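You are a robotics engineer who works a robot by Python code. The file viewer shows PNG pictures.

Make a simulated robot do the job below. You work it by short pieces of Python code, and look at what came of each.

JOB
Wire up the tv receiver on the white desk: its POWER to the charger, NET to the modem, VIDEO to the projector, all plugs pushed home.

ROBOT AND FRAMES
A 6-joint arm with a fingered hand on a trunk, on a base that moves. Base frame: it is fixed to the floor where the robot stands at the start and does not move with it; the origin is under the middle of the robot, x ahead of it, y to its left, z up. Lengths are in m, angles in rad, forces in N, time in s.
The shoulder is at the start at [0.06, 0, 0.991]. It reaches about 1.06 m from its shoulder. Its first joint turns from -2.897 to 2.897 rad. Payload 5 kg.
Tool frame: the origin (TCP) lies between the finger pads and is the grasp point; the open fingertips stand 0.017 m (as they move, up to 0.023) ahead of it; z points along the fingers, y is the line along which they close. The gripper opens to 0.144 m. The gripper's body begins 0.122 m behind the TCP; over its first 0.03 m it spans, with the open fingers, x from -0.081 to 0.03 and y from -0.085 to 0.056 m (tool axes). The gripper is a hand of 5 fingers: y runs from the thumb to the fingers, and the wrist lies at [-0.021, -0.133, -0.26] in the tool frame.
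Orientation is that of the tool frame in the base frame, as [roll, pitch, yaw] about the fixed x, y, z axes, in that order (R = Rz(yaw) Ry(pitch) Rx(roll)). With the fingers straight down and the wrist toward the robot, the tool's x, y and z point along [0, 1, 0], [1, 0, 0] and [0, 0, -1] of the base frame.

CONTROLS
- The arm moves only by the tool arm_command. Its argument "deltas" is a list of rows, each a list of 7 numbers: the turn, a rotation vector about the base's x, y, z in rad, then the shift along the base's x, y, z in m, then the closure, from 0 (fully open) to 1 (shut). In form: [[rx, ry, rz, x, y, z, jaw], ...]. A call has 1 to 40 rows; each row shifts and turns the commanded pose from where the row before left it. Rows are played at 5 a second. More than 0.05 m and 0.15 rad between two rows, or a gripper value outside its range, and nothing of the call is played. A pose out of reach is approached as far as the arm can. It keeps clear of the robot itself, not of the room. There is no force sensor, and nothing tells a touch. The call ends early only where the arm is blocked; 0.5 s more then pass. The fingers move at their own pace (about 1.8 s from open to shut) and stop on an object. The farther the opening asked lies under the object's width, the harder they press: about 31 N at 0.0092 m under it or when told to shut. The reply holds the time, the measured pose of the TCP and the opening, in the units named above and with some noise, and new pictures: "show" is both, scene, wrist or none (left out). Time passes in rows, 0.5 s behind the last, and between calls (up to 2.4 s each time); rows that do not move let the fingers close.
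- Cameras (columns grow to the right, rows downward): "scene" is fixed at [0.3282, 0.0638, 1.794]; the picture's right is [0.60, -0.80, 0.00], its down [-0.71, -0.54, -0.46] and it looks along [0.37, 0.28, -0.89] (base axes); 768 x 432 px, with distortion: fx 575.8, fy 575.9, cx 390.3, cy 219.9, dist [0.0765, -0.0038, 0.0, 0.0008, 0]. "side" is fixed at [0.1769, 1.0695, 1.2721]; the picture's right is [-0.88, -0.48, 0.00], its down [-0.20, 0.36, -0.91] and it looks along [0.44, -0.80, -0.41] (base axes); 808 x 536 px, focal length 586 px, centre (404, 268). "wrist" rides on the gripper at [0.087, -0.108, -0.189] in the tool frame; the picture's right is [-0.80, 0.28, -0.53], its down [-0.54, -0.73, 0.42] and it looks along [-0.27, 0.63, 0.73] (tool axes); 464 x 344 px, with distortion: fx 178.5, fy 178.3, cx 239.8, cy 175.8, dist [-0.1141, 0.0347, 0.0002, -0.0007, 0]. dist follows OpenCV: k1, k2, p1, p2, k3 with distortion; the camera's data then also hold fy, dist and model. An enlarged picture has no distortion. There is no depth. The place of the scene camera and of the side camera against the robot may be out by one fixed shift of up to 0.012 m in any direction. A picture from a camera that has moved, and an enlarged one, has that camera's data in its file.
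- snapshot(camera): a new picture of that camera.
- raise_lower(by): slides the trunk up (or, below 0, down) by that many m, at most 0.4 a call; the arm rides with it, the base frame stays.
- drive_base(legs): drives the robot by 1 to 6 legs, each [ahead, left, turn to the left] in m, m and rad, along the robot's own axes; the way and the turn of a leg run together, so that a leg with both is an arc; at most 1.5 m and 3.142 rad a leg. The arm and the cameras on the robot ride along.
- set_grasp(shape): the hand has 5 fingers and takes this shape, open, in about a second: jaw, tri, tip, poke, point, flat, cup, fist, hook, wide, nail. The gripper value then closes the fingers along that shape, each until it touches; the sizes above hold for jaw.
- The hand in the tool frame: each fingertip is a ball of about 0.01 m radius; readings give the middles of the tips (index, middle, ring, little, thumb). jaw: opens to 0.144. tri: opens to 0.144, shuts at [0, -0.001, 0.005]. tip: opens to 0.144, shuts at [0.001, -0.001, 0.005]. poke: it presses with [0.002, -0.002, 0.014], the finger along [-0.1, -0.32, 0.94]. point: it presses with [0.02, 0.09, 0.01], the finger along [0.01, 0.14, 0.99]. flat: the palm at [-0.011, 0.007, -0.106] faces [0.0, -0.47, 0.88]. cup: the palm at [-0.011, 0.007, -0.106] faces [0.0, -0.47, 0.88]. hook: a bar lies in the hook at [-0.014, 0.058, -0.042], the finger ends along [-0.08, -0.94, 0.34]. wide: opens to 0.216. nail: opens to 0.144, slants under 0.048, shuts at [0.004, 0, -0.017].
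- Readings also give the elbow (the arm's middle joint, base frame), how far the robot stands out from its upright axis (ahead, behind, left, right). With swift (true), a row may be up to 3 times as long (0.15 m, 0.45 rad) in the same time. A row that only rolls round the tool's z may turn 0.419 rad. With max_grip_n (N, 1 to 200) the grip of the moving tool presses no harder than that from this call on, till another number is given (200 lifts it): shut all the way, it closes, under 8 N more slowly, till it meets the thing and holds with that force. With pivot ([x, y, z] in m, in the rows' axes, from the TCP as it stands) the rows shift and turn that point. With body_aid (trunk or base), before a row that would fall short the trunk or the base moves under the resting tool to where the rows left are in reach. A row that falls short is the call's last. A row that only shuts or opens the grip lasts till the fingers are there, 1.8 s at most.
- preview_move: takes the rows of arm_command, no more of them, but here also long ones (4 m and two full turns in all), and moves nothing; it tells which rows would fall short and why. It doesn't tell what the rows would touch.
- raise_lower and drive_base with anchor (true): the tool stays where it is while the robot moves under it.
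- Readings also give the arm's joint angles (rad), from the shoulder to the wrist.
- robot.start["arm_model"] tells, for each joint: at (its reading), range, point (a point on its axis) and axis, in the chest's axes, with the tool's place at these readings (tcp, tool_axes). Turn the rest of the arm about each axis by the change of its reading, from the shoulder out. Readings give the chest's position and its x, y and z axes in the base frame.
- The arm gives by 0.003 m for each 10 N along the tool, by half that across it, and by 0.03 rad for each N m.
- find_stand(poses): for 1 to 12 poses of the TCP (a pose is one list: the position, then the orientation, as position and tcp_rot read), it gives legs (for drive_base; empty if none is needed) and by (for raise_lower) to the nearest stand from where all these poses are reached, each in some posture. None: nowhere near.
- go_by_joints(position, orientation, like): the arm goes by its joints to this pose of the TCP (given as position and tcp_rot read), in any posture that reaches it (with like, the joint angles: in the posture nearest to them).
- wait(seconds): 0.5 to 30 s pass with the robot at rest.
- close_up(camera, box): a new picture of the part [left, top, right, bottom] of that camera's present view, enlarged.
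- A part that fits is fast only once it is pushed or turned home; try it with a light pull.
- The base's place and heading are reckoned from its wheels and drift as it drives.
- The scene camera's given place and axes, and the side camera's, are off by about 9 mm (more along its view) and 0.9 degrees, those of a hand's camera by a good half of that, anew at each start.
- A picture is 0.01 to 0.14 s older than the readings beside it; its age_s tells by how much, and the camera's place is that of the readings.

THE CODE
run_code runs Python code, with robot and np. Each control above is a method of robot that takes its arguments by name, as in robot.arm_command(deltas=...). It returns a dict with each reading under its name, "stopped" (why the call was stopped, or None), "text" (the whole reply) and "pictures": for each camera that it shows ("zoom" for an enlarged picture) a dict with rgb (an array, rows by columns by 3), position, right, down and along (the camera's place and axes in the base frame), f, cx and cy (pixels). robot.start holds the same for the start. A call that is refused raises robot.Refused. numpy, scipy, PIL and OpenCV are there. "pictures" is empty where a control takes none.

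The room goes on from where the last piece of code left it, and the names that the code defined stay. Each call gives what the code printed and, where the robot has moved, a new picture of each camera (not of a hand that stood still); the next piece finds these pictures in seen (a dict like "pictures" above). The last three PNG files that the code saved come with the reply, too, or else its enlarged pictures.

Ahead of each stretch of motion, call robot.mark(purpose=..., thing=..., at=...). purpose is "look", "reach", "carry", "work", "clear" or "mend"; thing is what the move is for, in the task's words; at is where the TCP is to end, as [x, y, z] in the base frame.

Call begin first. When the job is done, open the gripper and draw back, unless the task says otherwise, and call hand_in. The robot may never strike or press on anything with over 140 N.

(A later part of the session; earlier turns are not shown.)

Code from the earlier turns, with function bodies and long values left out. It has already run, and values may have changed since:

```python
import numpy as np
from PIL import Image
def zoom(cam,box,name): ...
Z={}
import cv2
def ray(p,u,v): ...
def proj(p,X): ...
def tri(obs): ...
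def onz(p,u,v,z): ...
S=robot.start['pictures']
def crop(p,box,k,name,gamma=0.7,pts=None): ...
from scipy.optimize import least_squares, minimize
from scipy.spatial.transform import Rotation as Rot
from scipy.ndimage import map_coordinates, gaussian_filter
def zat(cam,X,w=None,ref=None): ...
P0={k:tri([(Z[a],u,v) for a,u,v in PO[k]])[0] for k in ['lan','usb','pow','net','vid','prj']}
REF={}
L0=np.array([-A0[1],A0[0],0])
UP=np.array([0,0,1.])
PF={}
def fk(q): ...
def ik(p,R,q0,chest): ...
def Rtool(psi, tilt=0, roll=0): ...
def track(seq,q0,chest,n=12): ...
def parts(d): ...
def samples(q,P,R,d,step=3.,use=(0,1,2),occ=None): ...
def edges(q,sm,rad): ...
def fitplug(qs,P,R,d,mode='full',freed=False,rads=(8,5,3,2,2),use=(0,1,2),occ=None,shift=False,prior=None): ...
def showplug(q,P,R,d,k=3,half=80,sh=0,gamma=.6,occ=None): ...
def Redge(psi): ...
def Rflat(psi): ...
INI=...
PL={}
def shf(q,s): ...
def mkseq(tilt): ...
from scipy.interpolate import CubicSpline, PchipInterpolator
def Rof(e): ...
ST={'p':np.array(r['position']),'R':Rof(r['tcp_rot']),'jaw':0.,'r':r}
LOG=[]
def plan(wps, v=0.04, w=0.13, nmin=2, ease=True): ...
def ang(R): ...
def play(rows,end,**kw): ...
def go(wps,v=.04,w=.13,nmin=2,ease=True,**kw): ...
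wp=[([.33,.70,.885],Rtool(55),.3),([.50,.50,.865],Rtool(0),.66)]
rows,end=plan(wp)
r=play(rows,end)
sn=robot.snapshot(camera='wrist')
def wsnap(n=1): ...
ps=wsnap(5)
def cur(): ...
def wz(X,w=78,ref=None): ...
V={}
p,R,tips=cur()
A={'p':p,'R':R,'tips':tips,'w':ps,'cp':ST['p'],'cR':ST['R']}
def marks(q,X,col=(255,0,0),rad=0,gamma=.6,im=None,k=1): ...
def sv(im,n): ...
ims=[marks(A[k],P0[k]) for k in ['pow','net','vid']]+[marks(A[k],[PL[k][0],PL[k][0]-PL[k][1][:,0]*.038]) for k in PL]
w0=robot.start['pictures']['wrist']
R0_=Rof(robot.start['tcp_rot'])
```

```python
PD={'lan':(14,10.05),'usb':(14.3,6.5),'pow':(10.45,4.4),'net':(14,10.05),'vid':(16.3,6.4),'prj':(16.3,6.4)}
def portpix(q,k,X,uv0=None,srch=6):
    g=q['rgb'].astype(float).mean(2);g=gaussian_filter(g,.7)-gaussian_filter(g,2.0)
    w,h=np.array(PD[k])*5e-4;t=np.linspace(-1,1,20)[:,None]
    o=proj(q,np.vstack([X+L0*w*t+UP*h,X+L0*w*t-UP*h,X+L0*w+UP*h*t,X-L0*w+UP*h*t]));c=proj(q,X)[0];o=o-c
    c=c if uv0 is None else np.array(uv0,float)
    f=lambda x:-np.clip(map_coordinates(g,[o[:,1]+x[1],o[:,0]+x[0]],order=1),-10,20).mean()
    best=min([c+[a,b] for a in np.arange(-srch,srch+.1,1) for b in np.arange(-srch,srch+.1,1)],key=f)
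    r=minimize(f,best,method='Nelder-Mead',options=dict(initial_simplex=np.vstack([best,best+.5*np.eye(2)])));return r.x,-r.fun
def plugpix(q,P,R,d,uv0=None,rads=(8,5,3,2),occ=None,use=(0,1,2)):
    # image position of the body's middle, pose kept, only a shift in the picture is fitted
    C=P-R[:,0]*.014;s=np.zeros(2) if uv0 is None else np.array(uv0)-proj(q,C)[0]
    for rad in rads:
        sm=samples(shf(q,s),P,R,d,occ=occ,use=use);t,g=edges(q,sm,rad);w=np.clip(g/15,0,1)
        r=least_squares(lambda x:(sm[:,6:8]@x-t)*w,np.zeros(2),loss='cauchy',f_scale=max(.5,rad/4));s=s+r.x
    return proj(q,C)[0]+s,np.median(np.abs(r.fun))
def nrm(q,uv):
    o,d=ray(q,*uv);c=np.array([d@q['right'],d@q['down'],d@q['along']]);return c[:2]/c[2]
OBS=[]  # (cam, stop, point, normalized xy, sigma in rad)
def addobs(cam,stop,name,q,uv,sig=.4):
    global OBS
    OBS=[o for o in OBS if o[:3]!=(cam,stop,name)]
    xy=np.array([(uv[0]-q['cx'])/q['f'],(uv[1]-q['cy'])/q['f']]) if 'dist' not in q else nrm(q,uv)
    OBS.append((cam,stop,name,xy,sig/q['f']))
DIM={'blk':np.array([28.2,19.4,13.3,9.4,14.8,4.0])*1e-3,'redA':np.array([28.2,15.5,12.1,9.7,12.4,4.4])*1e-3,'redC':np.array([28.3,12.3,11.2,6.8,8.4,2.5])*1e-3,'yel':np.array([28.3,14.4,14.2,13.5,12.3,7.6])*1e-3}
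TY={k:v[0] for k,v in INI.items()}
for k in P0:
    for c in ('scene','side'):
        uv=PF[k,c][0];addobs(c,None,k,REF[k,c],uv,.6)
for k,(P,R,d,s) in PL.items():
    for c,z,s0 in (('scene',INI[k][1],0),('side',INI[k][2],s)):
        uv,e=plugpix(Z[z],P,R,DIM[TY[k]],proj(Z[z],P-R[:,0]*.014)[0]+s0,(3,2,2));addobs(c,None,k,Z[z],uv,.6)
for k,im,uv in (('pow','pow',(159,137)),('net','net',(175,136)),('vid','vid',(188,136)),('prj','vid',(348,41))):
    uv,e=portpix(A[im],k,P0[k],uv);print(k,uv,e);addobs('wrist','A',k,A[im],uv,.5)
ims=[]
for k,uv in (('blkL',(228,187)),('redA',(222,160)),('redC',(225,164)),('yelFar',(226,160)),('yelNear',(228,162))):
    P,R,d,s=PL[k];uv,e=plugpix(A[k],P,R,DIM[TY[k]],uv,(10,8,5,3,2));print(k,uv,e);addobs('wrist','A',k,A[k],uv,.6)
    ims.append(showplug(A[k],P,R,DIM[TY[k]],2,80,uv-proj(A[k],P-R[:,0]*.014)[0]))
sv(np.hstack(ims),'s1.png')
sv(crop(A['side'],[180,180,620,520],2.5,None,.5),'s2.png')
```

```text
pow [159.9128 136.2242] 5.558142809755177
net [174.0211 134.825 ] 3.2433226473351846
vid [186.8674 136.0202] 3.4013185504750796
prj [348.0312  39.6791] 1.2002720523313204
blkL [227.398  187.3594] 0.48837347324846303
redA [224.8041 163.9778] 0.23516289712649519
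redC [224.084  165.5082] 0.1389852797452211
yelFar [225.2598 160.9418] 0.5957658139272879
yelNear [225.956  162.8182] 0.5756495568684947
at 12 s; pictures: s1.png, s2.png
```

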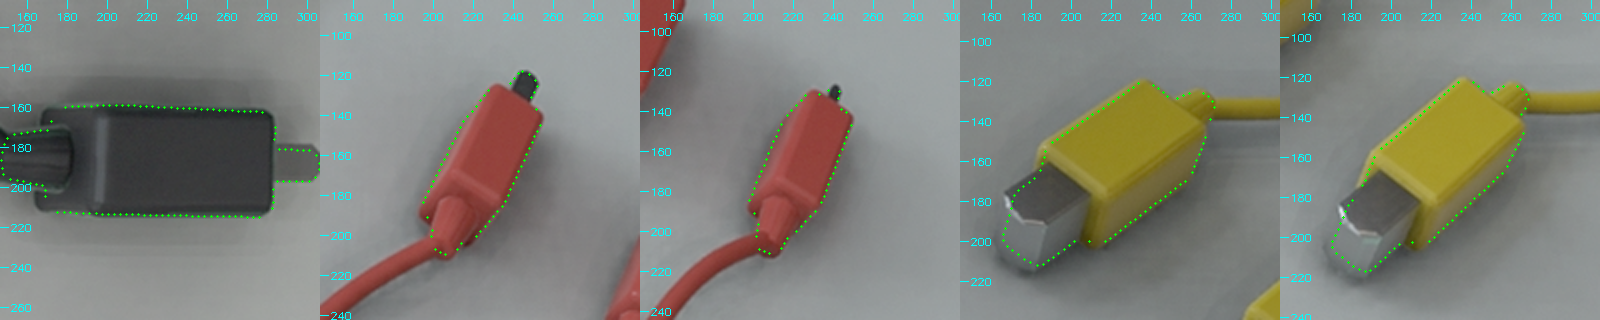

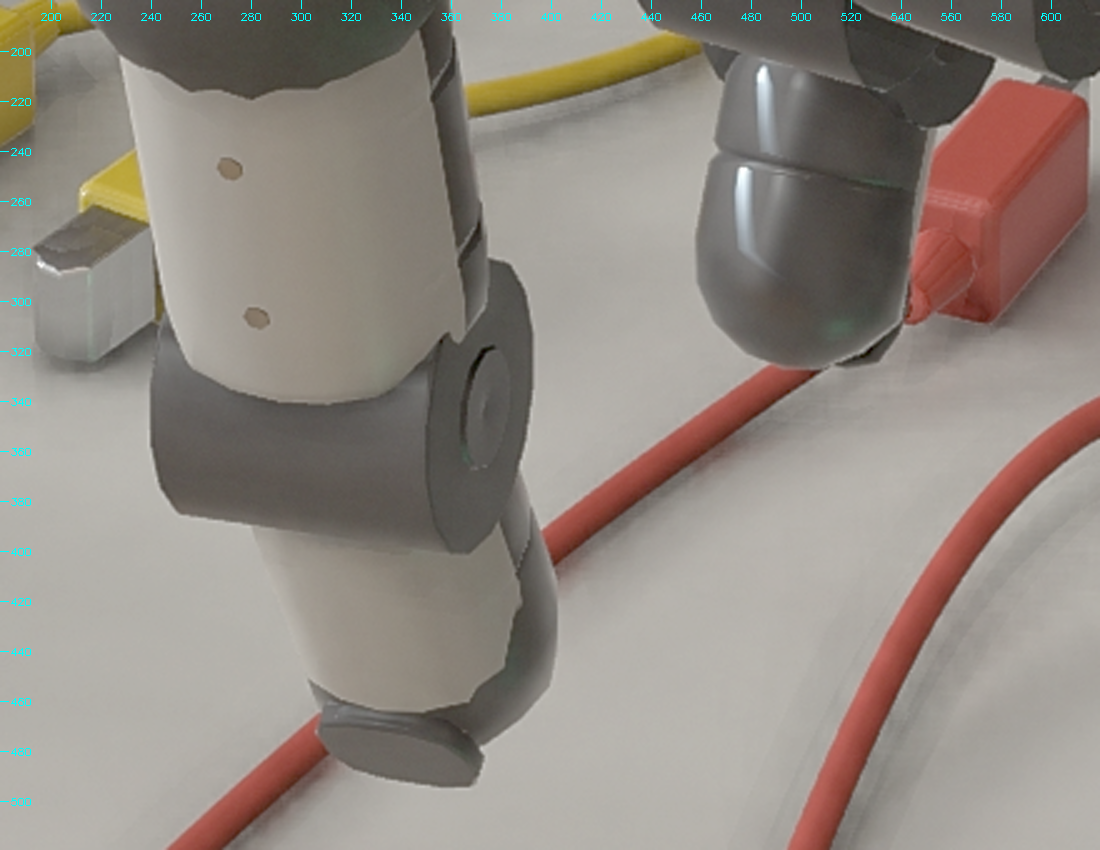

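```python
def ballfit(q,uv,rad,a0,a1,rads=(6,4,2,2)):
    # circle fit to the outline between angles a0..a1 (deg, picture axes)
    x=np.array([*uv,rad],float);th=np.radians(np.linspace(a0,a1,40));n=np.stack([np.cos(th),np.sin(th)],1)
    for rd in rads:
        pp=x[:2]+n*x[2];sm=np.c_[np.zeros((40,4)),pp,n];t,g=edges(q,sm,rd);tg=pp+n*t[:,None];w=np.clip(g/15,0,1)
        x=least_squares(lambda y:(np.linalg.norm(tg-y[:2],axis=1)-y[2])*w,x,loss='cauchy',f_scale=.7).x
    return x
b1=ballfit(A['side'],(501,284),43,75,195);b2=ballfit(A['wt'],(253,94.5),21.5,45,210);print(b1,b2)
Xi=p+R_@tips[0] if False else A['p']+A['R']@A['tips'][0]
for q,b in ((A['side'],b1),(A['wt'],b2)): print('radius',b[2]/q['f']*((Xi-q['position'])@q['along']))
addobs('side','A','ix',A['side'],b1[:2],1.5);addobs('wrist','A','ix',A['wt'],b2[:2],1.)
WM=np.array([.087,-.108,-.189]);WR=A['R'].T@np.stack([ps[0]['right'],ps[0]['down'],ps[0]['along']],1);WR=Rot.from_matrix(WR).as_matrix()
STOP={}
def addstop(n,w):
    r=ST['r'];pm=np.array(r['position']);Rm=Rof(r['tcp_rot']);Rc=Rot.from_matrix(np.stack([w['right'],w['down'],w['along']],1)).as_matrix()@WR.T
    pc=w['position']-Rc@WM
    print('stop',n,'cmd',ST['p'],'read-cmd',((pm-ST['p'])*1e3).round(1),'cam-cmd',((pc-ST['p'])*1e3).round(1),'rot read',np.degrees(Rot.from_matrix(Rm@ST['R'].T).as_rotvec()).round(2),'cam',np.degrees(Rot.from_matrix(Rc@ST['R'].T).as_rotvec()).round(2))
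    STOP[n]=dict(pm=pm,Rm=Rm,pc=pc,Rc=Rc,cp=ST['p'].copy(),cR=ST['R'].copy(),tips=np.array(r['fingertips']),p=(pm+pc+ST['p'])/3,R=Rot.from_matrix([Rm,Rc]).mean().as_matrix())
addstop('A',ps[0])
CAM0={c:(np.array(S[c]['position']),Rot.from_matrix(np.stack([S[c]['right'],S[c]['down'],S[c]['along']],1)).as_matrix()) for c in ('scene','side')}
PTS={k:P0[k].copy() for k in P0};PTS.update({k:PL[k][0]-PL[k][1][:,0]*.014 for k in PL})
HP={}   # points that ride on the hand (tool frame)
HGT={k:DIM[TY[k]][1]/2 for k in PL}   # height over the desk, where known
CAL={'scene':np.zeros(6),'side':np.zeros(6),'wrist':np.zeros(6),'zt':.761,'hp':.032,'stop':{}}
def rv(x): return Rot.from_rotvec(x).as_matrix()
def stoppose(n,C=None):
    C=C or CAL;s=STOP[n];x=C['stop'].get(n,np.zeros(6));return s['p']+x[:3],rv(x[3:])@s['R']
def campose(c,n=None,C=None,pose=None):
    C=C or CAL;x=C[c]
    if c=='wrist':
        p,R=pose or stoppose(n,C);return p+R@(WM+x[:3]),R@rv(x[3:])@WR
    return CAM0[c][0]+x[:3],rv(x[3:])@CAM0[c][1]
EXTRA=[]
def BA(verbose=True,sp=.0006,sr=.0015):
    global CAL
    sn=list(STOP);pn=list(PTS);hn=list(HP)
    def un(x):
        C={'scene':x[:6],'side':x[6:12],'wrist':x[12:18],'zt':x[18],'hp':x[19]};i=20
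        C['stop']={n:x[i+6*j:i+6*j+6] for j,n in enumerate(sn)};i+=6*len(sn)
        P={n:x[i+3*j:i+3*j+3] for j,n in enumerate(pn)};i+=3*len(pn)
        H={n:x[i+3*j:i+3*j+3] for j,n in enumerate(hn)};return C,P,H
    x0=np.r_[CAL['scene'],CAL['side'],CAL['wrist'],CAL['zt'],CAL['hp'],np.concatenate([CAL['stop'].get(n,np.zeros(6)) for n in sn]),np.concatenate([PTS[n] for n in pn]+[HP[n] for n in hn])]
    def f(x,rep=False):
        C,P,H=un(x);res=[];sps={n:stoppose(n,C) for n in sn};cps={}
        for c,n,k,xy,sg in OBS:
            key=(c,n if c=='wrist' else None)
            if key not in cps: cps[key]=campose(c,n,C,sps.get(n))
            o,Rc=cps[key]
            if k in P:X=P[k]
            else:
                p,R=sps[n];X=p+R@(STOP[n]['tips'][0] if k=='ix' else STOP[n]['tips'][4] if k=='th' else H[k])
            y=Rc.T@(X-o);e=y[:2]/y[2]-xy;res.append(e/sg)
            if rep and np.abs(e/sg).max()>rep:print(c,n,k,(e*y[2]*1e3).round(2),'mm')
        for c in ('scene','side'):res+=[C[c][:3]/.009,C[c][3:]/.011]
        res+=[C['wrist'][:3]/.004,C['wrist'][3:]/.007]
        for n in sn:res+=[C['stop'][n][:3]/sp,C['stop'][n][3:]/sr]
        for k in P:
            if k in HGT:res.append([(P[k][2]-C['zt']-HGT[k])/.0003])
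            if k in P0:res.append([(P[k][2]-C['zt']-C['hp'])/.0002])
        for e in EXTRA:res.append(np.atleast_1d(e(C,P,H)))
        return np.concatenate(res)
    r=least_squares(f,x0,loss='soft_l1',f_scale=2,x_scale=.001,max_nfev=40)
    CAL,P,H=un(r.x);PTS.update(P);HP.update(H)
    sd=np.sqrt(np.diag(np.linalg.pinv(r.jac.T@r.jac)));Cs,Ps,Hs=un(sd)
    if verbose:
        f(r.x,1.8);print('cost',r.cost,'n',len(r.fun)-len(r.x))
        for c in ('scene','side','wrist'):print(c,(CAL[c][:3]*1e3).round(1),np.degrees(CAL[c][3:]).round(2))
        print('zt %.4f +-%.4f hp %.4f'%(CAL['zt'],Cs['zt'],CAL['hp']))
        for n in sn[-4:]:print('stop',n,(CAL['stop'][n][:3]*1e3).round(1),np.degrees(CAL['stop'][n][3:]).round(2))
        for k in P:print(k,P[k],(Ps[k]*1e3).round(1))
        for k in H:print(k,H[k],(Hs[k]*1e3).round(1))
BA()
```

```text
[503.7902 281.6305  46.1934] [255.1974  91.6553  24.3875]
radius 0.010446391538260429
radius 0.010201813465524965
stop A cmd [0.5   0.5   0.865] read-cmd [ 0.6  0.5 -0.9] cam-cmd [ 0.8 -0.4  1.5] rot read [0.15 0.   0.  ] cam [0.15 0.   0.  ]
cost 15.684750042291308 n 44
scene [ 9.1 -6.2  0.9] [0.45 0.33 0.23]
side [-1.1  8.9  2.9] [ 0.02 -0.01  0.18]
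wrist [-2.6  3.4  7.6] [0.17 0.23 0.28]
zt 0.7593 +-0.0011 hp 0.0323
stop A [-0. -0. -0.] [ 0.01 -0.01 -0.01]
lan [0.779  0.615  0.7917] [2.2 1.9 1.2]
usb [0.7979 0.5037 0.7915] [2.2 1.7 1.2]
pow [0.8145 0.4052 0.7916] [2.3 1.9 1.2]
net [0.8248 0.3465 0.7916] [2.4 2.1 1.2]
vid [0.8345 0.2878 0.7915] [2.6 2.3 1.2]
prj [0.8537 0.1739 0.7917] [2.9 2.9 1.2]
blkL [0.4467 0.5606 0.769 ] [0.9 1.1 1.1]
blkR [0.4599 0.5215 0.769 ] [0.8 0.9 1.1]
redA [0.561  0.3077 0.7672] [1.2 1.5 1.1]
redC [0.5202 0.3027 0.7654] [1.1 1.5 1.1]
yelFar [0.6806 0.3475 0.7665] [1.6 1.5 1.1]
yelNear [0.6397 0.3513 0.7665] [1.3 1.4 1.1]
at 12 s; pictures: none, as the robot has not moved
```

```python
RA=Rtool(-86.4,15);cA=PTS['redA']
tgt=np.array([cA[0]+.008,cA[1]+.003,CAL['zt']+.062])
robot.mark(purpose='reach',thing='red power cable, USB plug',at=tgt.tolist())
rows,end=plan([([.555,.38,.85],Rtool(-55,10),.69),(tgt,RA,.70)])
print(robot.preview_move(deltas=rows.tolist())['text'])
r=play(rows,end)
B={'w':wsnap()[0]};addstop('B',B['w'])
def cq(q,n=None,pose=None):
    # picture with the calibrated camera pose
    o,Rc=campose(q['cam'],n,pose=pose);q2=dict(q);q2.update(position=o,right=Rc[:,0],down=Rc[:,1],along=Rc[:,2]);return q2
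def shot(cam,X,n=None,w=None):
    ref=cq(dict(S[cam],cam=cam),n);return cq(zat(cam,X,w or (78 if cam=='wrist' else None),ref),n)
p,R=stoppose('B');tips=STOP['B']['tips']
B['side']=shot('side',p+[0,0,-.015]);B['scene']=shot('scene',p+[0,0,-.015]);B['wt']=shot('wrist',p,'B',130)
T2=p+tips[[0,4]]@R.T
sv(marks(B['side'],T2,rad=.0103,k=1.5),'s1.png');sv(marks(B['scene'],T2,rad=.0103,k=1.5),'s2.png');sv(marks(B['wt'],T2,rad=.0103,k=2),'s3.png')
```

```text
every row is in reach
fingertips at the last pose, as now bent (base frame): [[0.535, 0.306, 0.817], [0.572, 0.34, 0.884], [0.576, 0.366, 0.889], [0.577, 0.385, 0.893], [0.604, 0.312, 0.818]]
t 15.8 rows 15 pos [0.5701, 0.3109, 0.8211] err mm [ 1.1  0.2 -0.2] rot err deg [-0.2   0.24 -0.01] open 0.0446 
 tips [0.0016, 0.0319, 0.0054] [-0.0001, -0.0326, 0.0038] q [-0.042, 0.485, 0.0, 1.447, -1.122, 2.372, 2.33]
stop B cmd [0.569  0.3107 0.8213] read-cmd [ 1.1  0.2 -0.2] cam-cmd [ 0.9 -0.6  1.5] rot read [-0.2   0.24 -0.01] cam [-0.13  0.15  0.01]
at 16 s; pictures: scene, wrist, side, s1.png, s2.png, s3.png
```

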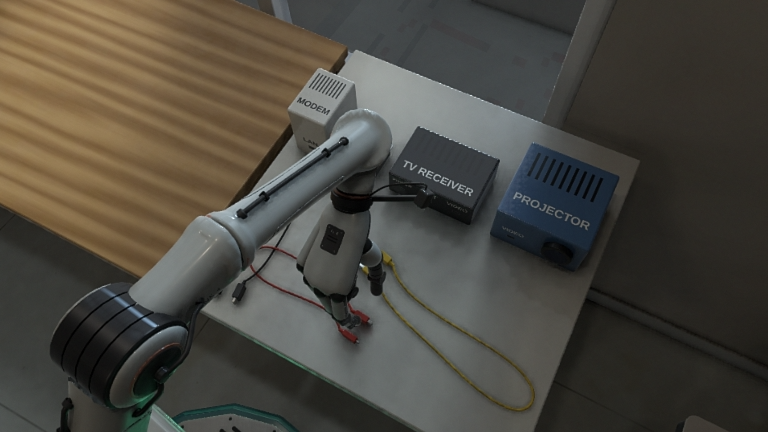

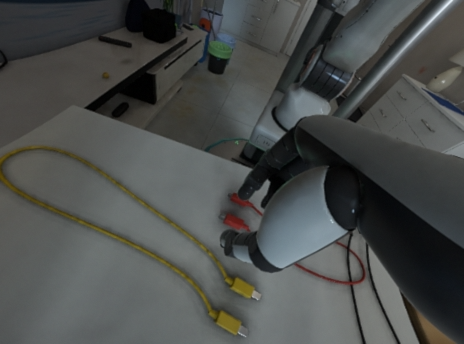

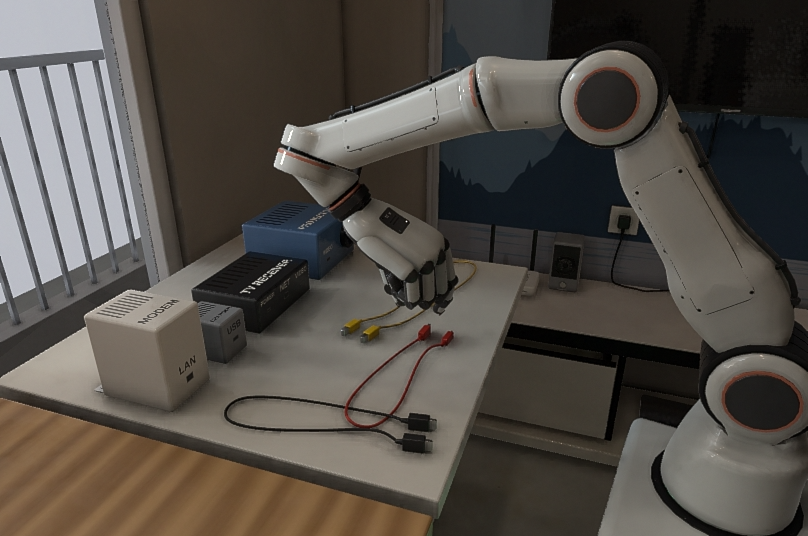

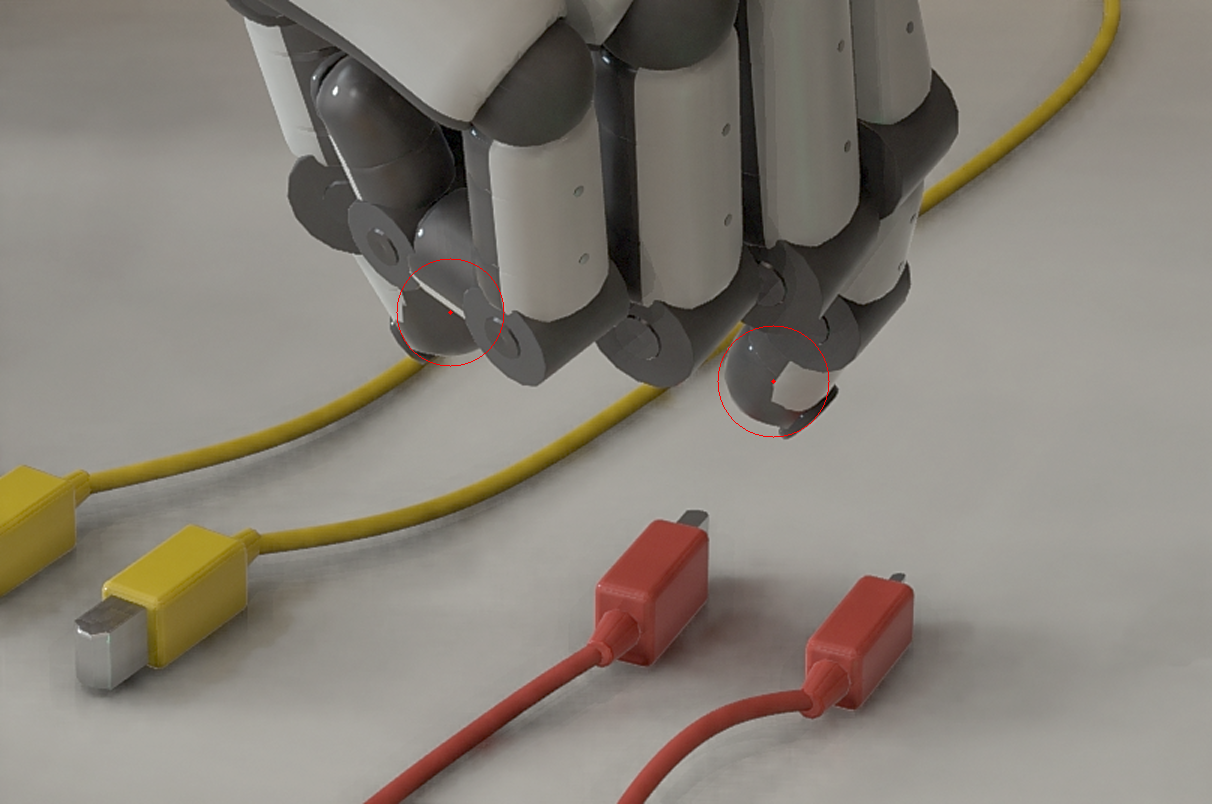

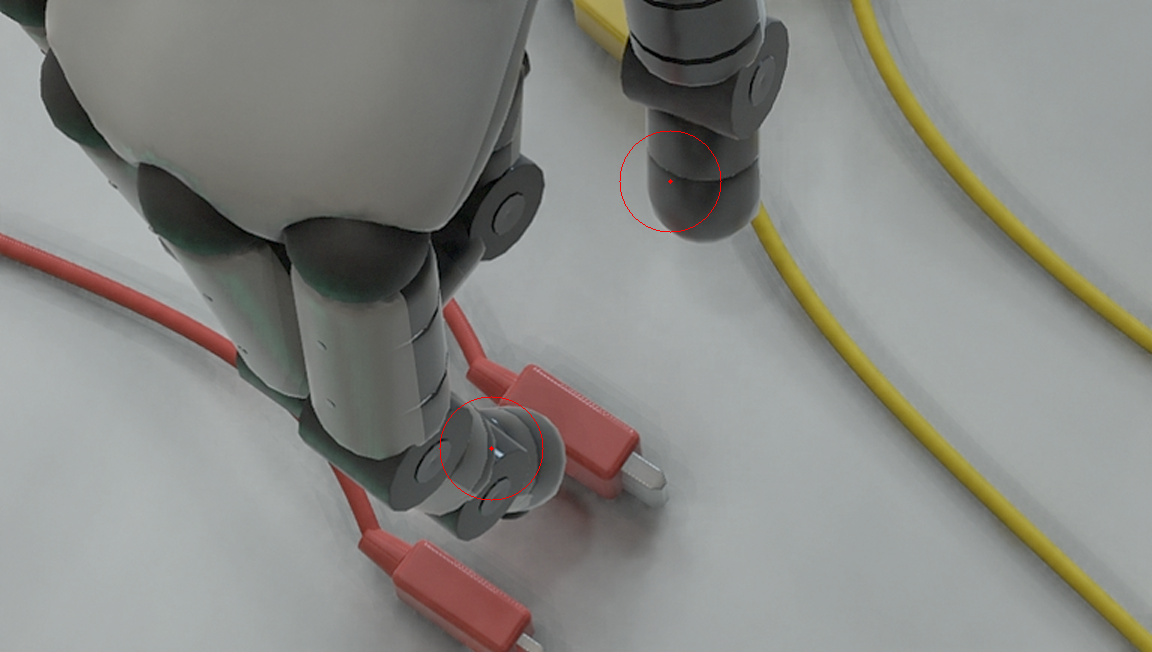

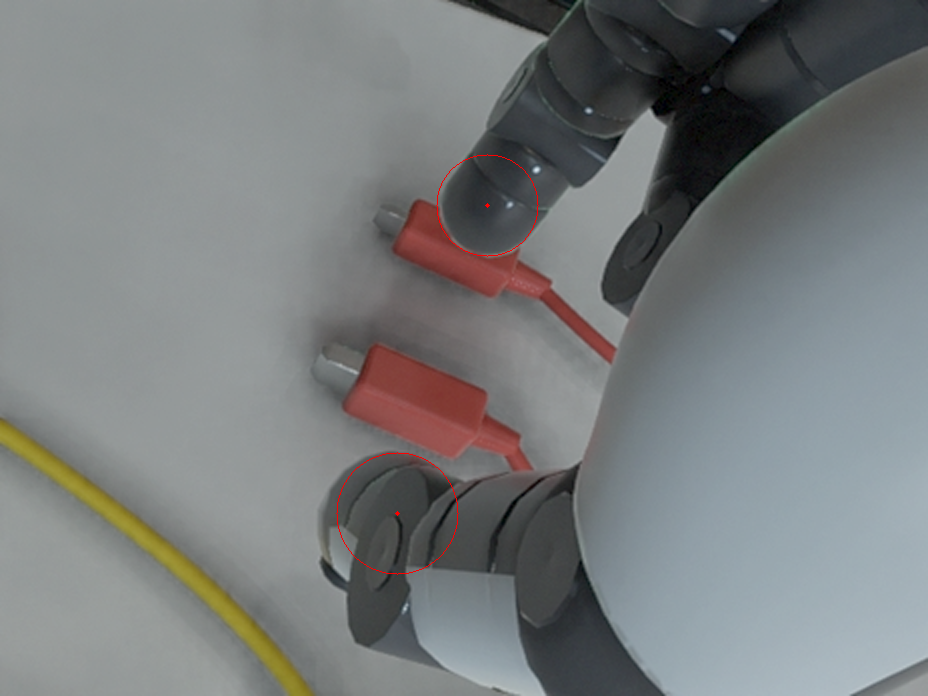

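```python
for n in STOP: STOP[n]['p']=STOP[n]['pc'].copy();STOP[n]['R']=STOP[n]['Rc'].copy()
B['plate_sc']=shot('scene',p+R@[-.02,0,-.15]);B['plate_sd']=shot('side',p+R@[-.02,0,-.15])
ims=[]
for k in ['redA','redC','yelFar','yelNear']:
    B[k]=shot('wrist',PTS[k],'B');P,R1,d,s=PL[k];P=PTS[k]+R1[:,0]*.014
    uv,e=plugpix(B[k],P,R1,DIM[TY[k]],None,(14,10,8,5,3,2));print(k,uv,e)
    if k!='redC':addobs('wrist','B',k,B[k],uv,.7)
    ims.append(showplug(B[k],P,R1,DIM[TY[k]],2,90,uv-proj(B[k],PTS[k])[0]))
sv(np.hstack(ims),'s1.png')
sv(B['plate_sc']['rgb'],'s2.png');sv(B['plate_sd']['rgb'],'s3.png')
```

```text
redA [254.4633 172.6926] 0.01255536531498222
redC [251.5171 174.1979] 0.08812279724761321
yelFar [256.1509 205.9382] 0.2350500690268636
yelNear [254.7122 170.549 ] 0.2446643087395443
at 16 s; pictures: s1.png, s2.png, s3.png
```

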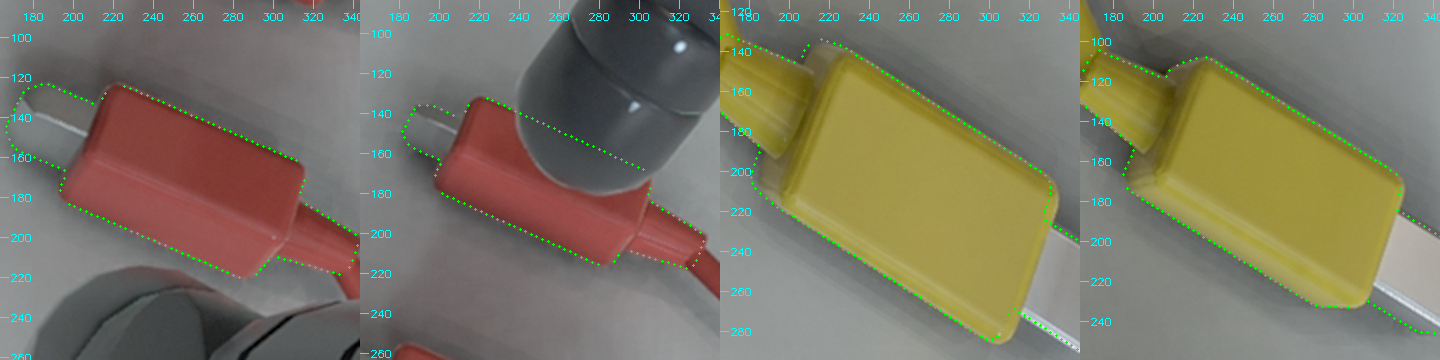

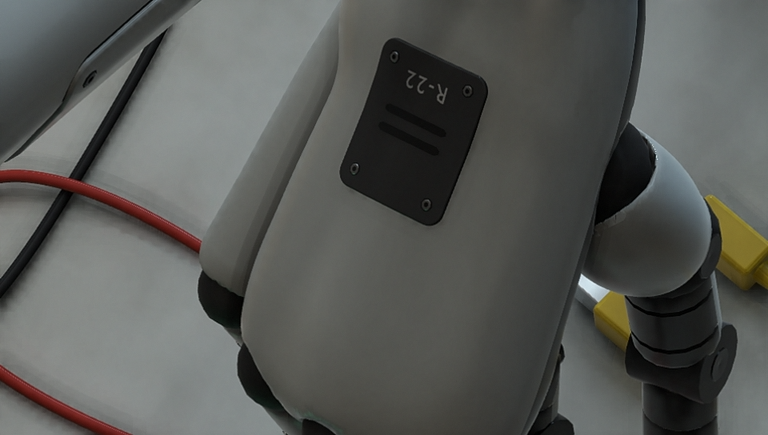

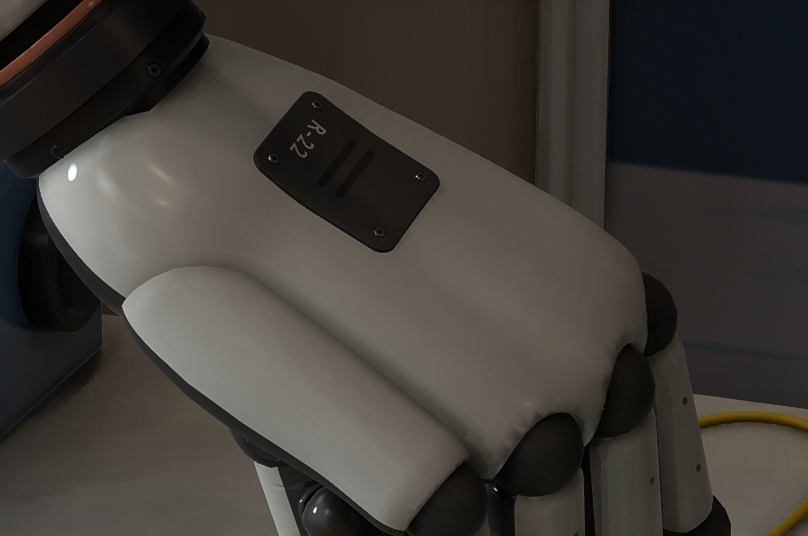

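```python
A['scene']['cam']='scene'
SC={('scene','A'):(A['scene'],[(279.5,30),(205,101.5),(374.5,119.5),(301.5,191.5)]),('scene','B'):(B['plate_sc'],[(467.5,91),(394.5,57),(426.5,205),(354.5,169)]),('side','B'):(B['plate_sd'],[(317,104.5),(274,159),(420,176.5),(379,232.5)])}
rows=[]
for (c,n),(q,l) in SC.items():
    row=[]
    for i,(u,v) in enumerate(l):
        bx=[int(u)-12,int(v)-12,int(u)+12,int(v)+12];im=crop(q,bx,10,None,.4);cv2.circle(im,(int((u-bx[0]+.5)*10),int((v-bx[1]+.5)*10)),3,(255,0,0),-1);row.append(im)
        addobs(c,n,'scr%d'%i,q,(u,v),.8)
    rows.append(np.hstack(row))
sv(np.vstack(rows),'s1.png')
for i in range(4):
    X,_=tri([(SC['scene','B'][0],*SC['scene','B'][1][i]),(SC['side','B'][0],*SC['side','B'][1][i])]);HP['scr%d'%i]=R.T@(X-p)
b1=ballfit(B['side'],(773/1.5,376/1.5),35,80,215,(4,3,2));b2=ballfit(B['wt'],(245,103),24.5,45,210,(3,2));b3=ballfit(B['scene'],(704/1.5,186/1.5),37,-5,185);print(b1,b2,b3)
for q,b,i in ((B['side'],b1,0),(B['wt'],b2,0),(B['scene'],b3,1)): print('radius',b[2]/q['f']*((T2[i]-q['position'])@q['along']))
addobs('side','B','ix',B['side'],b1[:2],2);addobs('wrist','B','ix',B['wt'],b2[:2],1.);addobs('scene','B','th',B['scene'],b3[:2],3)
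BA(sp=.0004,sr=.001)
```

```text
[520.9043 245.5653  38.2922] [243.8949 104.1749  23.9213] [469.0932 123.689   37.2335]
radius 0.010515990760617783
radius 0.009553244072047783
radius 0.011145409598367718
wrist B ix [-0.1 -0.8] mm
cost 33.753580626187116 n 68
scene [ 10.6   0.8 -23.1] [0.65 0.18 0.19]
side [ 8.  -4.2 -4.4] [0.06 0.08 0.1 ]
wrist [-3.8  6.6 11.6] [0.25 0.13 0.34]
zt 0.7625 +-0.0006 hp 0.0316
stop A [-0.1  0.5 -0.4] [-0.02  0.01 -0.04]
stop B [ 0.1 -0.5  0.4] [-0.01 -0.02  0.04]
lan [0.773  0.6121 0.7943] [1.4 1.4 0.7]
usb [0.7912 0.5033 0.7941] [1.3 1.2 0.6]
pow [0.8072 0.407  0.7942] [1.3 1.1 0.6]
net [0.8171 0.3498 0.7941] [1.3 1.1 0.6]
vid [0.8266 0.2924 0.794 ] [1.3 1.2 0.6]
prj [0.845  0.1812 0.7941] [1.5 1.5 0.7]
blkL [0.4484 0.5589 0.7723] [0.7 0.9 0.6]
blkR [0.4612 0.5206 0.7722] [0.6 0.7 0.6]
redA [0.5597 0.312  0.7704] [0.5 0.6 0.6]
redC [0.5197 0.307  0.7687] [0.4 0.6 0.6]
yelFar [0.6764 0.3505 0.7696] [0.8 0.7 0.6]
yelNear [0.6365 0.3545 0.7698] [0.6 0.6 0.6]
scr0 [-0.0057 -0.0269 -0.1789] [0.4 0.5 0.8]
scr1 [-0.03   -0.0268 -0.1789] [0.4 0.5 0.8]
scr2 [-0.0057 -0.0012 -0.1623] [0.4 0.4 0.8]
scr3 [-0.03   -0.0012 -0.1622] [0.4 0.4 0.8]
at 16 s; pictures: s1.png
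```

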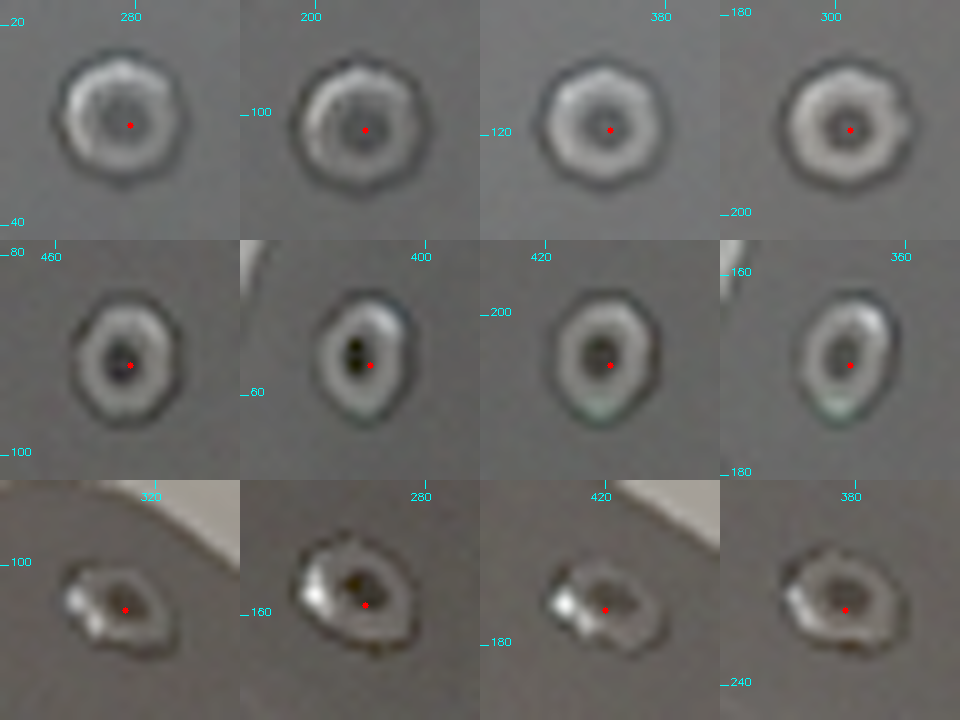

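```python
for (c,n),(q,l) in SC.items():
    for i,(u,v) in enumerate(l): addobs(c,n,'scr%d'%i,q,(u-.6,v-.6),.5)
BA(False,sp=.0004,sr=.001);print(CAL['zt'],PTS['redA'])
RB=.0103
def off(n):
    # true pose minus commanded pose at a stop
    return stoppose(n)[0]-STOP[n]['cp']
print(off('A'),off('B'))
OFF=(off('A')+off('B'))/2
ti=STOP['B']['tips'][0];u=-RA[:,1]   # push direction: index toward thumb
ball=np.r_[PTS['redA'][:2],CAL['zt']+.0152]-u*(.006+RB+.0018)
tgt=ball-RA@ti-OFF;print(tgt)
robot.mark(purpose='reach',thing='red power cable, USB plug',at=tgt.tolist())
r=go([(tgt+[0,0,.018],RA,None),(tgt,RA,None)],v=.015)
def look(n,X=None,rad=True,wt=110):
    D={'w':wsnap()[0]};addstop(n,D['w']);STOP[n]['p']=STOP[n]['pc'].copy();STOP[n]['R']=STOP[n]['Rc'].copy()
    p,R=stoppose(n);X=p if X is None else X;T2=p+STOP[n]['tips'][[0,4]]@R.T
    D['side']=shot('side',X);D['scene']=shot('scene',X);D['wt']=shot('wrist',X,n,wt);V[n]=D
    for k,f,kk in (('side','s1.png',1.5),('scene','s2.png',1.5),('wt','s3.png',2)):
        sv(marks(D[k],T2,rad=RB if rad else 0,k=kk),f)
    return D
C_=look('C')
```

```text
0.762559376155048 [0.5597 0.312  0.7704]
[0.0007 0.0001 0.0012] [ 0.001  -0.0011  0.0019]
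[0.5724 0.3163 0.781 ]
t 17.2 rows 6 pos [0.572, 0.3169, 0.7817] err mm [-0.4  0.6  0.7] rot err deg [-0.2   0.24 -0.13] open 0.0446 
 tips [0.0016, 0.0319, 0.0054] [-0.0001, -0.0326, 0.0038] q [-0.051, 0.527, 0.0, 1.485, -1.023, 2.243, 2.447]
stop C cmd [0.5724 0.3163 0.781 ] read-cmd [-0.4  0.6  0.7] cam-cmd [-0.8 -0.9  0.7] rot read [-0.2   0.24 -0.13] cam [-0.19  0.16 -0.06]
at 17 s; pictures: scene, wrist, side, s1.png, s2.png, s3.png
```

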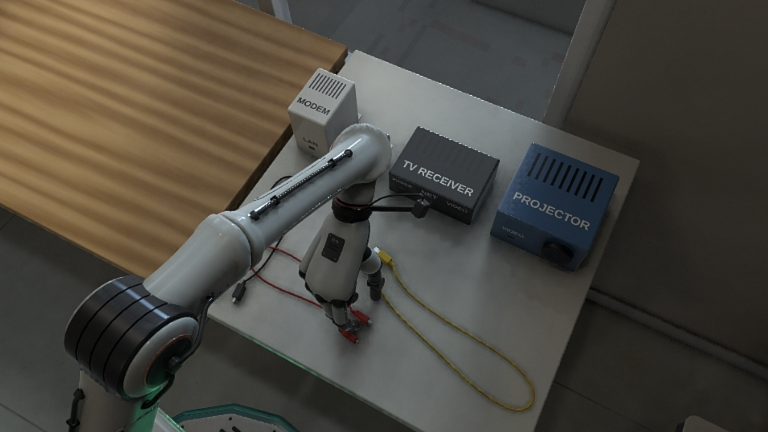

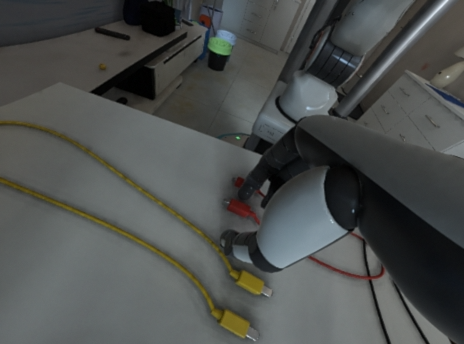

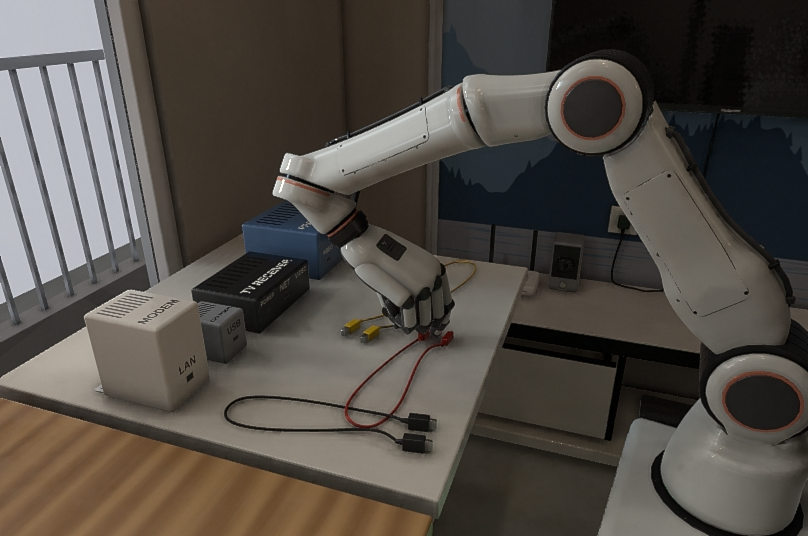

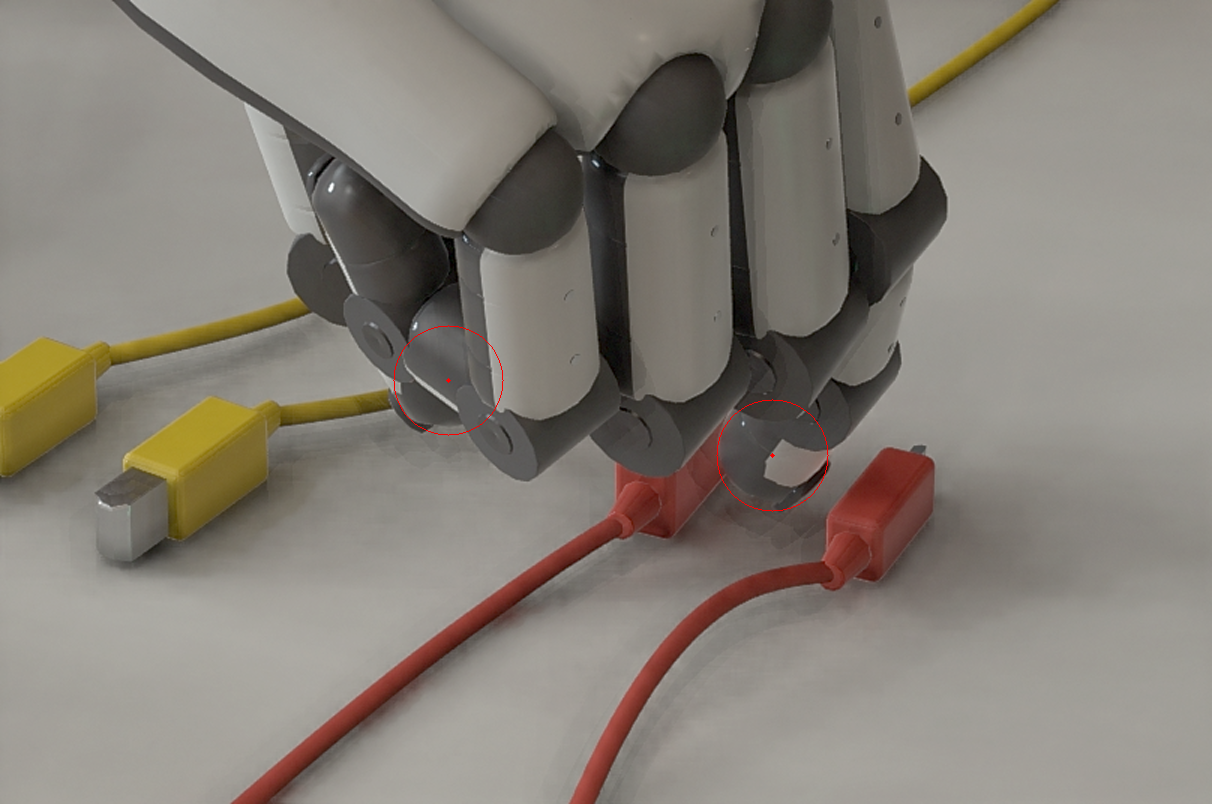

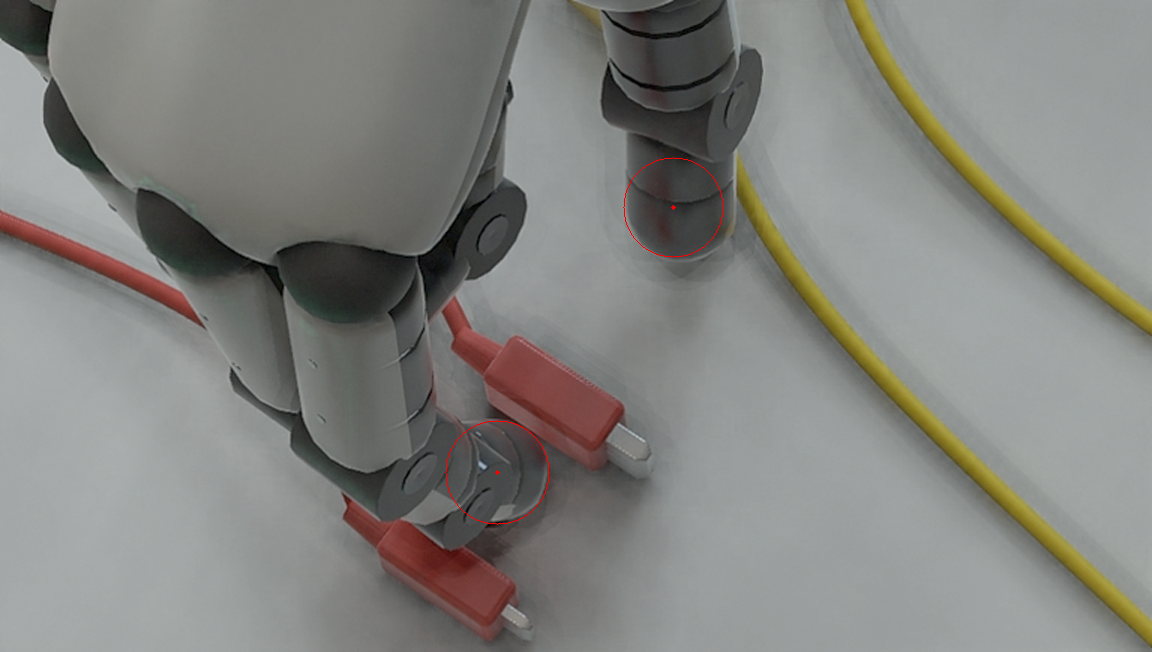

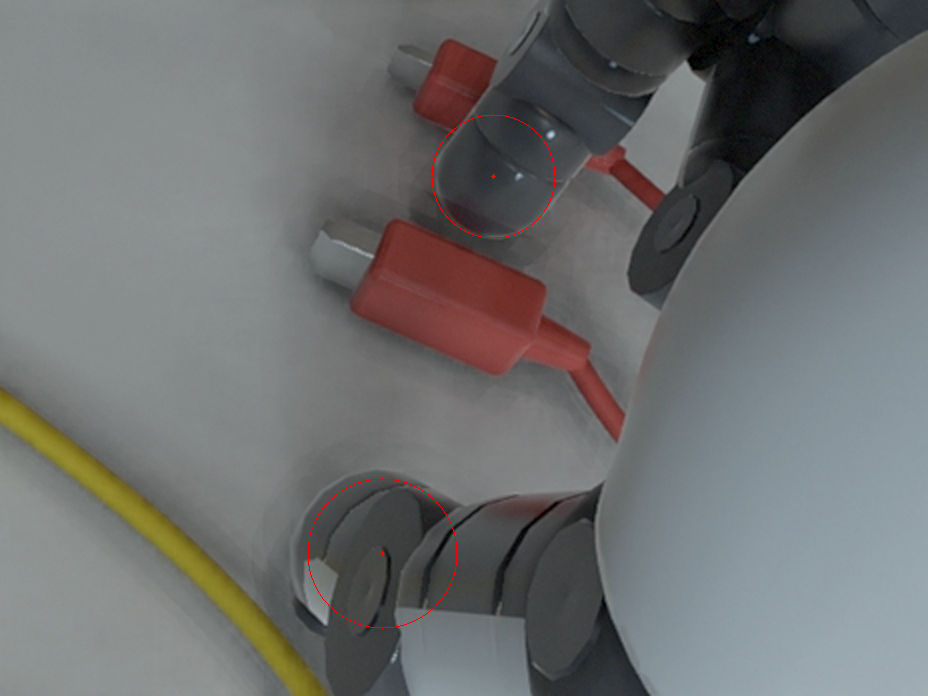

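```python
def gray(q): return (q['rgb'].astype(np.float32).mean(2)/255)**.5
SREF=np.array(SC['scene','A'][1],np.float32)-.6;GREF=gray(A['scene'])
def plate(n,cam,srch=14,thr=.6):
    p,R=stoppose(n);X=np.array([p+R@HP['scr%d'%i] for i in range(4)]);nv=np.cross(X[1]-X[0],X[2]-X[0]);nv/=np.linalg.norm(nv)
    o=campose(cam)[0];nv*=np.sign(nv@(R@[0,.6,-.8]));cs=nv@(o-X[0])/np.linalg.norm(o-X[0])
    if cs<.35: print('plate',cam,'faces away');return
    q=shot(cam,X.mean(0));uv=proj(q,X).astype(np.float32);H=cv2.getPerspectiveTransform(SREF,uv);h,w=q['rgb'].shape[:2]
    hp=lambda g:gaussian_filter(g,.8)-gaussian_filter(g,4)
    T=hp(cv2.warpPerspective(GREF,H,(w,h)));G=hp(gray(q));m=np.zeros((h,w),np.uint8);c=uv.mean(0)
    cv2.fillConvexPoly(m,(c+(uv[[0,1,3,2]]-c)*1.12).astype(np.int32),1);yy,xx=np.nonzero(m);t=T[yy,xx];t=(t-t.mean())/t.std()
    def f(s):
        g=map_coordinates(G,[yy+s[1],xx+s[0]],order=1);return -((g-g.mean())*t).mean()/(g.std()+1e-9)
    b=np.array(min([(a,b) for a in range(-srch,srch+1,2) for b in range(-srch,srch+1,2)],key=f),float)
    r=minimize(f,b,method='Nelder-Mead',options=dict(initial_simplex=np.vstack([b,b+np.eye(2)])));print('plate',n,cam,r.x.round(2),round(-r.fun,2))
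    if -r.fun>thr:
        for i in range(4):addobs(cam,n,'scr%d'%i,q,uv[i]+r.x,1.2)
for c in ('scene','side'):plate('C',c)
def wplug(n,ks,rads=(10,8,5,3,2)):
    ims=[]
    for k in ks:
        q=shot('wrist',PTS[k],n,90);V[n][k]=q;R1=PL[k][1];P=PTS[k]+R1[:,0]*.014
        uv,e=plugpix(q,P,R1,DIM[TY[k]],None,rads);print(k,(uv-proj(q,PTS[k])[0]).round(1),round(e,2));addobs('wrist',n,k,q,uv,.7)
        ims.append(showplug(q,P,R1,DIM[TY[k]],2,110,uv-proj(q,PTS[k])[0]))
    return np.hstack(ims)
sv(wplug('C',['redA','yelFar','yelNear']),'s1.png')
def cmpstops():
    for n,s in STOP.items():
        p,R=stoppose(n);print(n,'true-cmd',((p-s['cp'])*1e3).round(1),'true-read',((p-s['pm'])*1e3).round(1),'true-cam',((p-s['pc'])*1e3).round(1),'rot-cmd',np.degrees(Rot.from_matrix(R@s['cR'].T).as_rotvec()).round(2))
BA(sp=.0007,sr=.001);cmpstops()
```

```text
plate C scene [ 2.48 -2.85] 0.91
plate C side [-0.53 -7.42] 0.84
redA [-1.6  1.7] 0.41
yelFar [0.7 0.1] 0.92
yelNear [-1.  -1.1] 0.38
wrist B yelFar [0.19 0.31] mm
wrist B ix [-0.14 -0.82] mm
cost 38.757058273985294 n 90
scene [  9.6  -1.2 -17.1] [0.66 0.2  0.23]
side [ 5.3  0.8 -2. ] [0.05 0.07 0.12]
wrist [-3.5  5.7 10.5] [0.21 0.15 0.32]
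zt 0.7616 +-0.0007 hp 0.0318
stop A [-0.5  1.5 -0.6] [-0.01  0.01 -0.02]
stop B [ 0.1 -0.7 -0. ] [-0.05 -0.05  0.06]
stop C [ 0.2 -0.4  0.8] [ 0.04  0.04 -0.04]
lan [0.7744 0.6141 0.7936] [1.7 1.7 0.7]
usb [0.7928 0.5046 0.7934] [1.6 1.4 0.7]
pow [0.8089 0.4076 0.7935] [1.5 1.2 0.7]
net [0.8189 0.35   0.7934] [1.6 1.2 0.7]
vid [0.8284 0.2922 0.7933] [1.6 1.3 0.7]
prj [0.8471 0.1803 0.7935] [1.8 1.6 0.7]
blkL [0.4476 0.5604 0.7713] [0.9 1.3 0.7]
blkR [0.4606 0.5219 0.7713] [0.8 1.1 0.7]
redA [0.5597 0.3118 0.7695] [0.5 0.6 0.7]
redC [0.5195 0.3068 0.7678] [0.5 0.6 0.7]
yelFar [0.6773 0.3508 0.7688] [0.9 0.8 0.7]
yelNear [0.637  0.3546 0.7689] [0.7 0.7 0.7]
scr0 [-0.0057 -0.0274 -0.1802] [0.4 0.5 1. ]
scr1 [-0.0301 -0.0273 -0.1802] [0.4 0.5 1. ]
scr2 [-0.0057 -0.0015 -0.1635] [0.3 0.4 0.9]
scr3 [-0.0302 -0.0015 -0.1635] [0.4 0.4 0.9]
A true-cmd [0.3 1.1 0.9] true-read [-0.3  0.6  1.8] true-cam [-0.5  1.5 -0.6] rot-cmd [ 0.14  0.01 -0.02]
B true-cmd [ 1.1 -1.3  1.5] true-read [ 0.  -1.5  1.7] true-cam [ 0.1 -0.7 -0. ] rot-cmd [-0.18  0.1   0.07]
C true-cmd [-0.5 -1.3  1.5] true-read [-0.1 -1.9  0.8] true-cam [ 0.2 -0.4  0.8] rot-cmd [-0.15  0.2  -0.1 ]
at 17 s; pictures: s1.png
```

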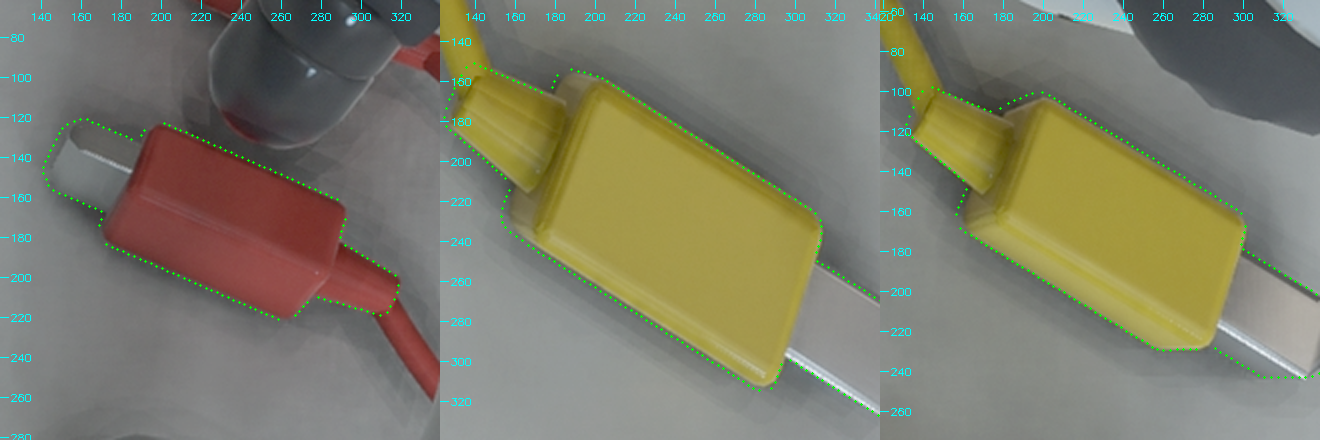

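```python
p,R=stoppose('C');b=p+R@STOP['C']['tips'][0];gap=(PTS['redA']-b)@u-.006-RB;h=b[2]-CAL['zt'];print(gap,h,(PTS['redA']-b)@RA[:,0])
robot.mark(purpose='work',thing='red power cable, USB plug (tip it onto its wide face)',at=(ST['p']+u*(gap+.017)+[0,0,.008]).tolist())
p1=ST['p']+u*(gap-.0005)+UP*(.0152-h);p2=p1+u*.0175+UP*.0088
r=go([(p1,None,None),(p2,None,None)],v=.005,ease=False)
D_=look('D')
```

```text
0.0032934508353377936 0.016227141784773802 -0.002634818662292235
t 18.7 rows 5 pos [0.5936, 0.3181, 0.7895] err mm [0.9 0.5 0.7] rot err deg [-0.08  0.25 -0.13] open 0.0442 
 tips [0.0001, 0.0313, 0.006] [-0.0001, -0.0326, 0.0038] q [-0.051, 0.578, 0.0, 1.384, -1.079, 2.321, 2.381]
stop D cmd [0.5927 0.3176 0.7888] read-cmd [0.9 0.5 0.7] cam-cmd [-0.4 -1.   0.6] rot read [-0.08  0.25 -0.13] cam [-0.11  0.22 -0.04]
at 19 s; pictures: scene, wrist, side, s1.png, s2.png, s3.png
```

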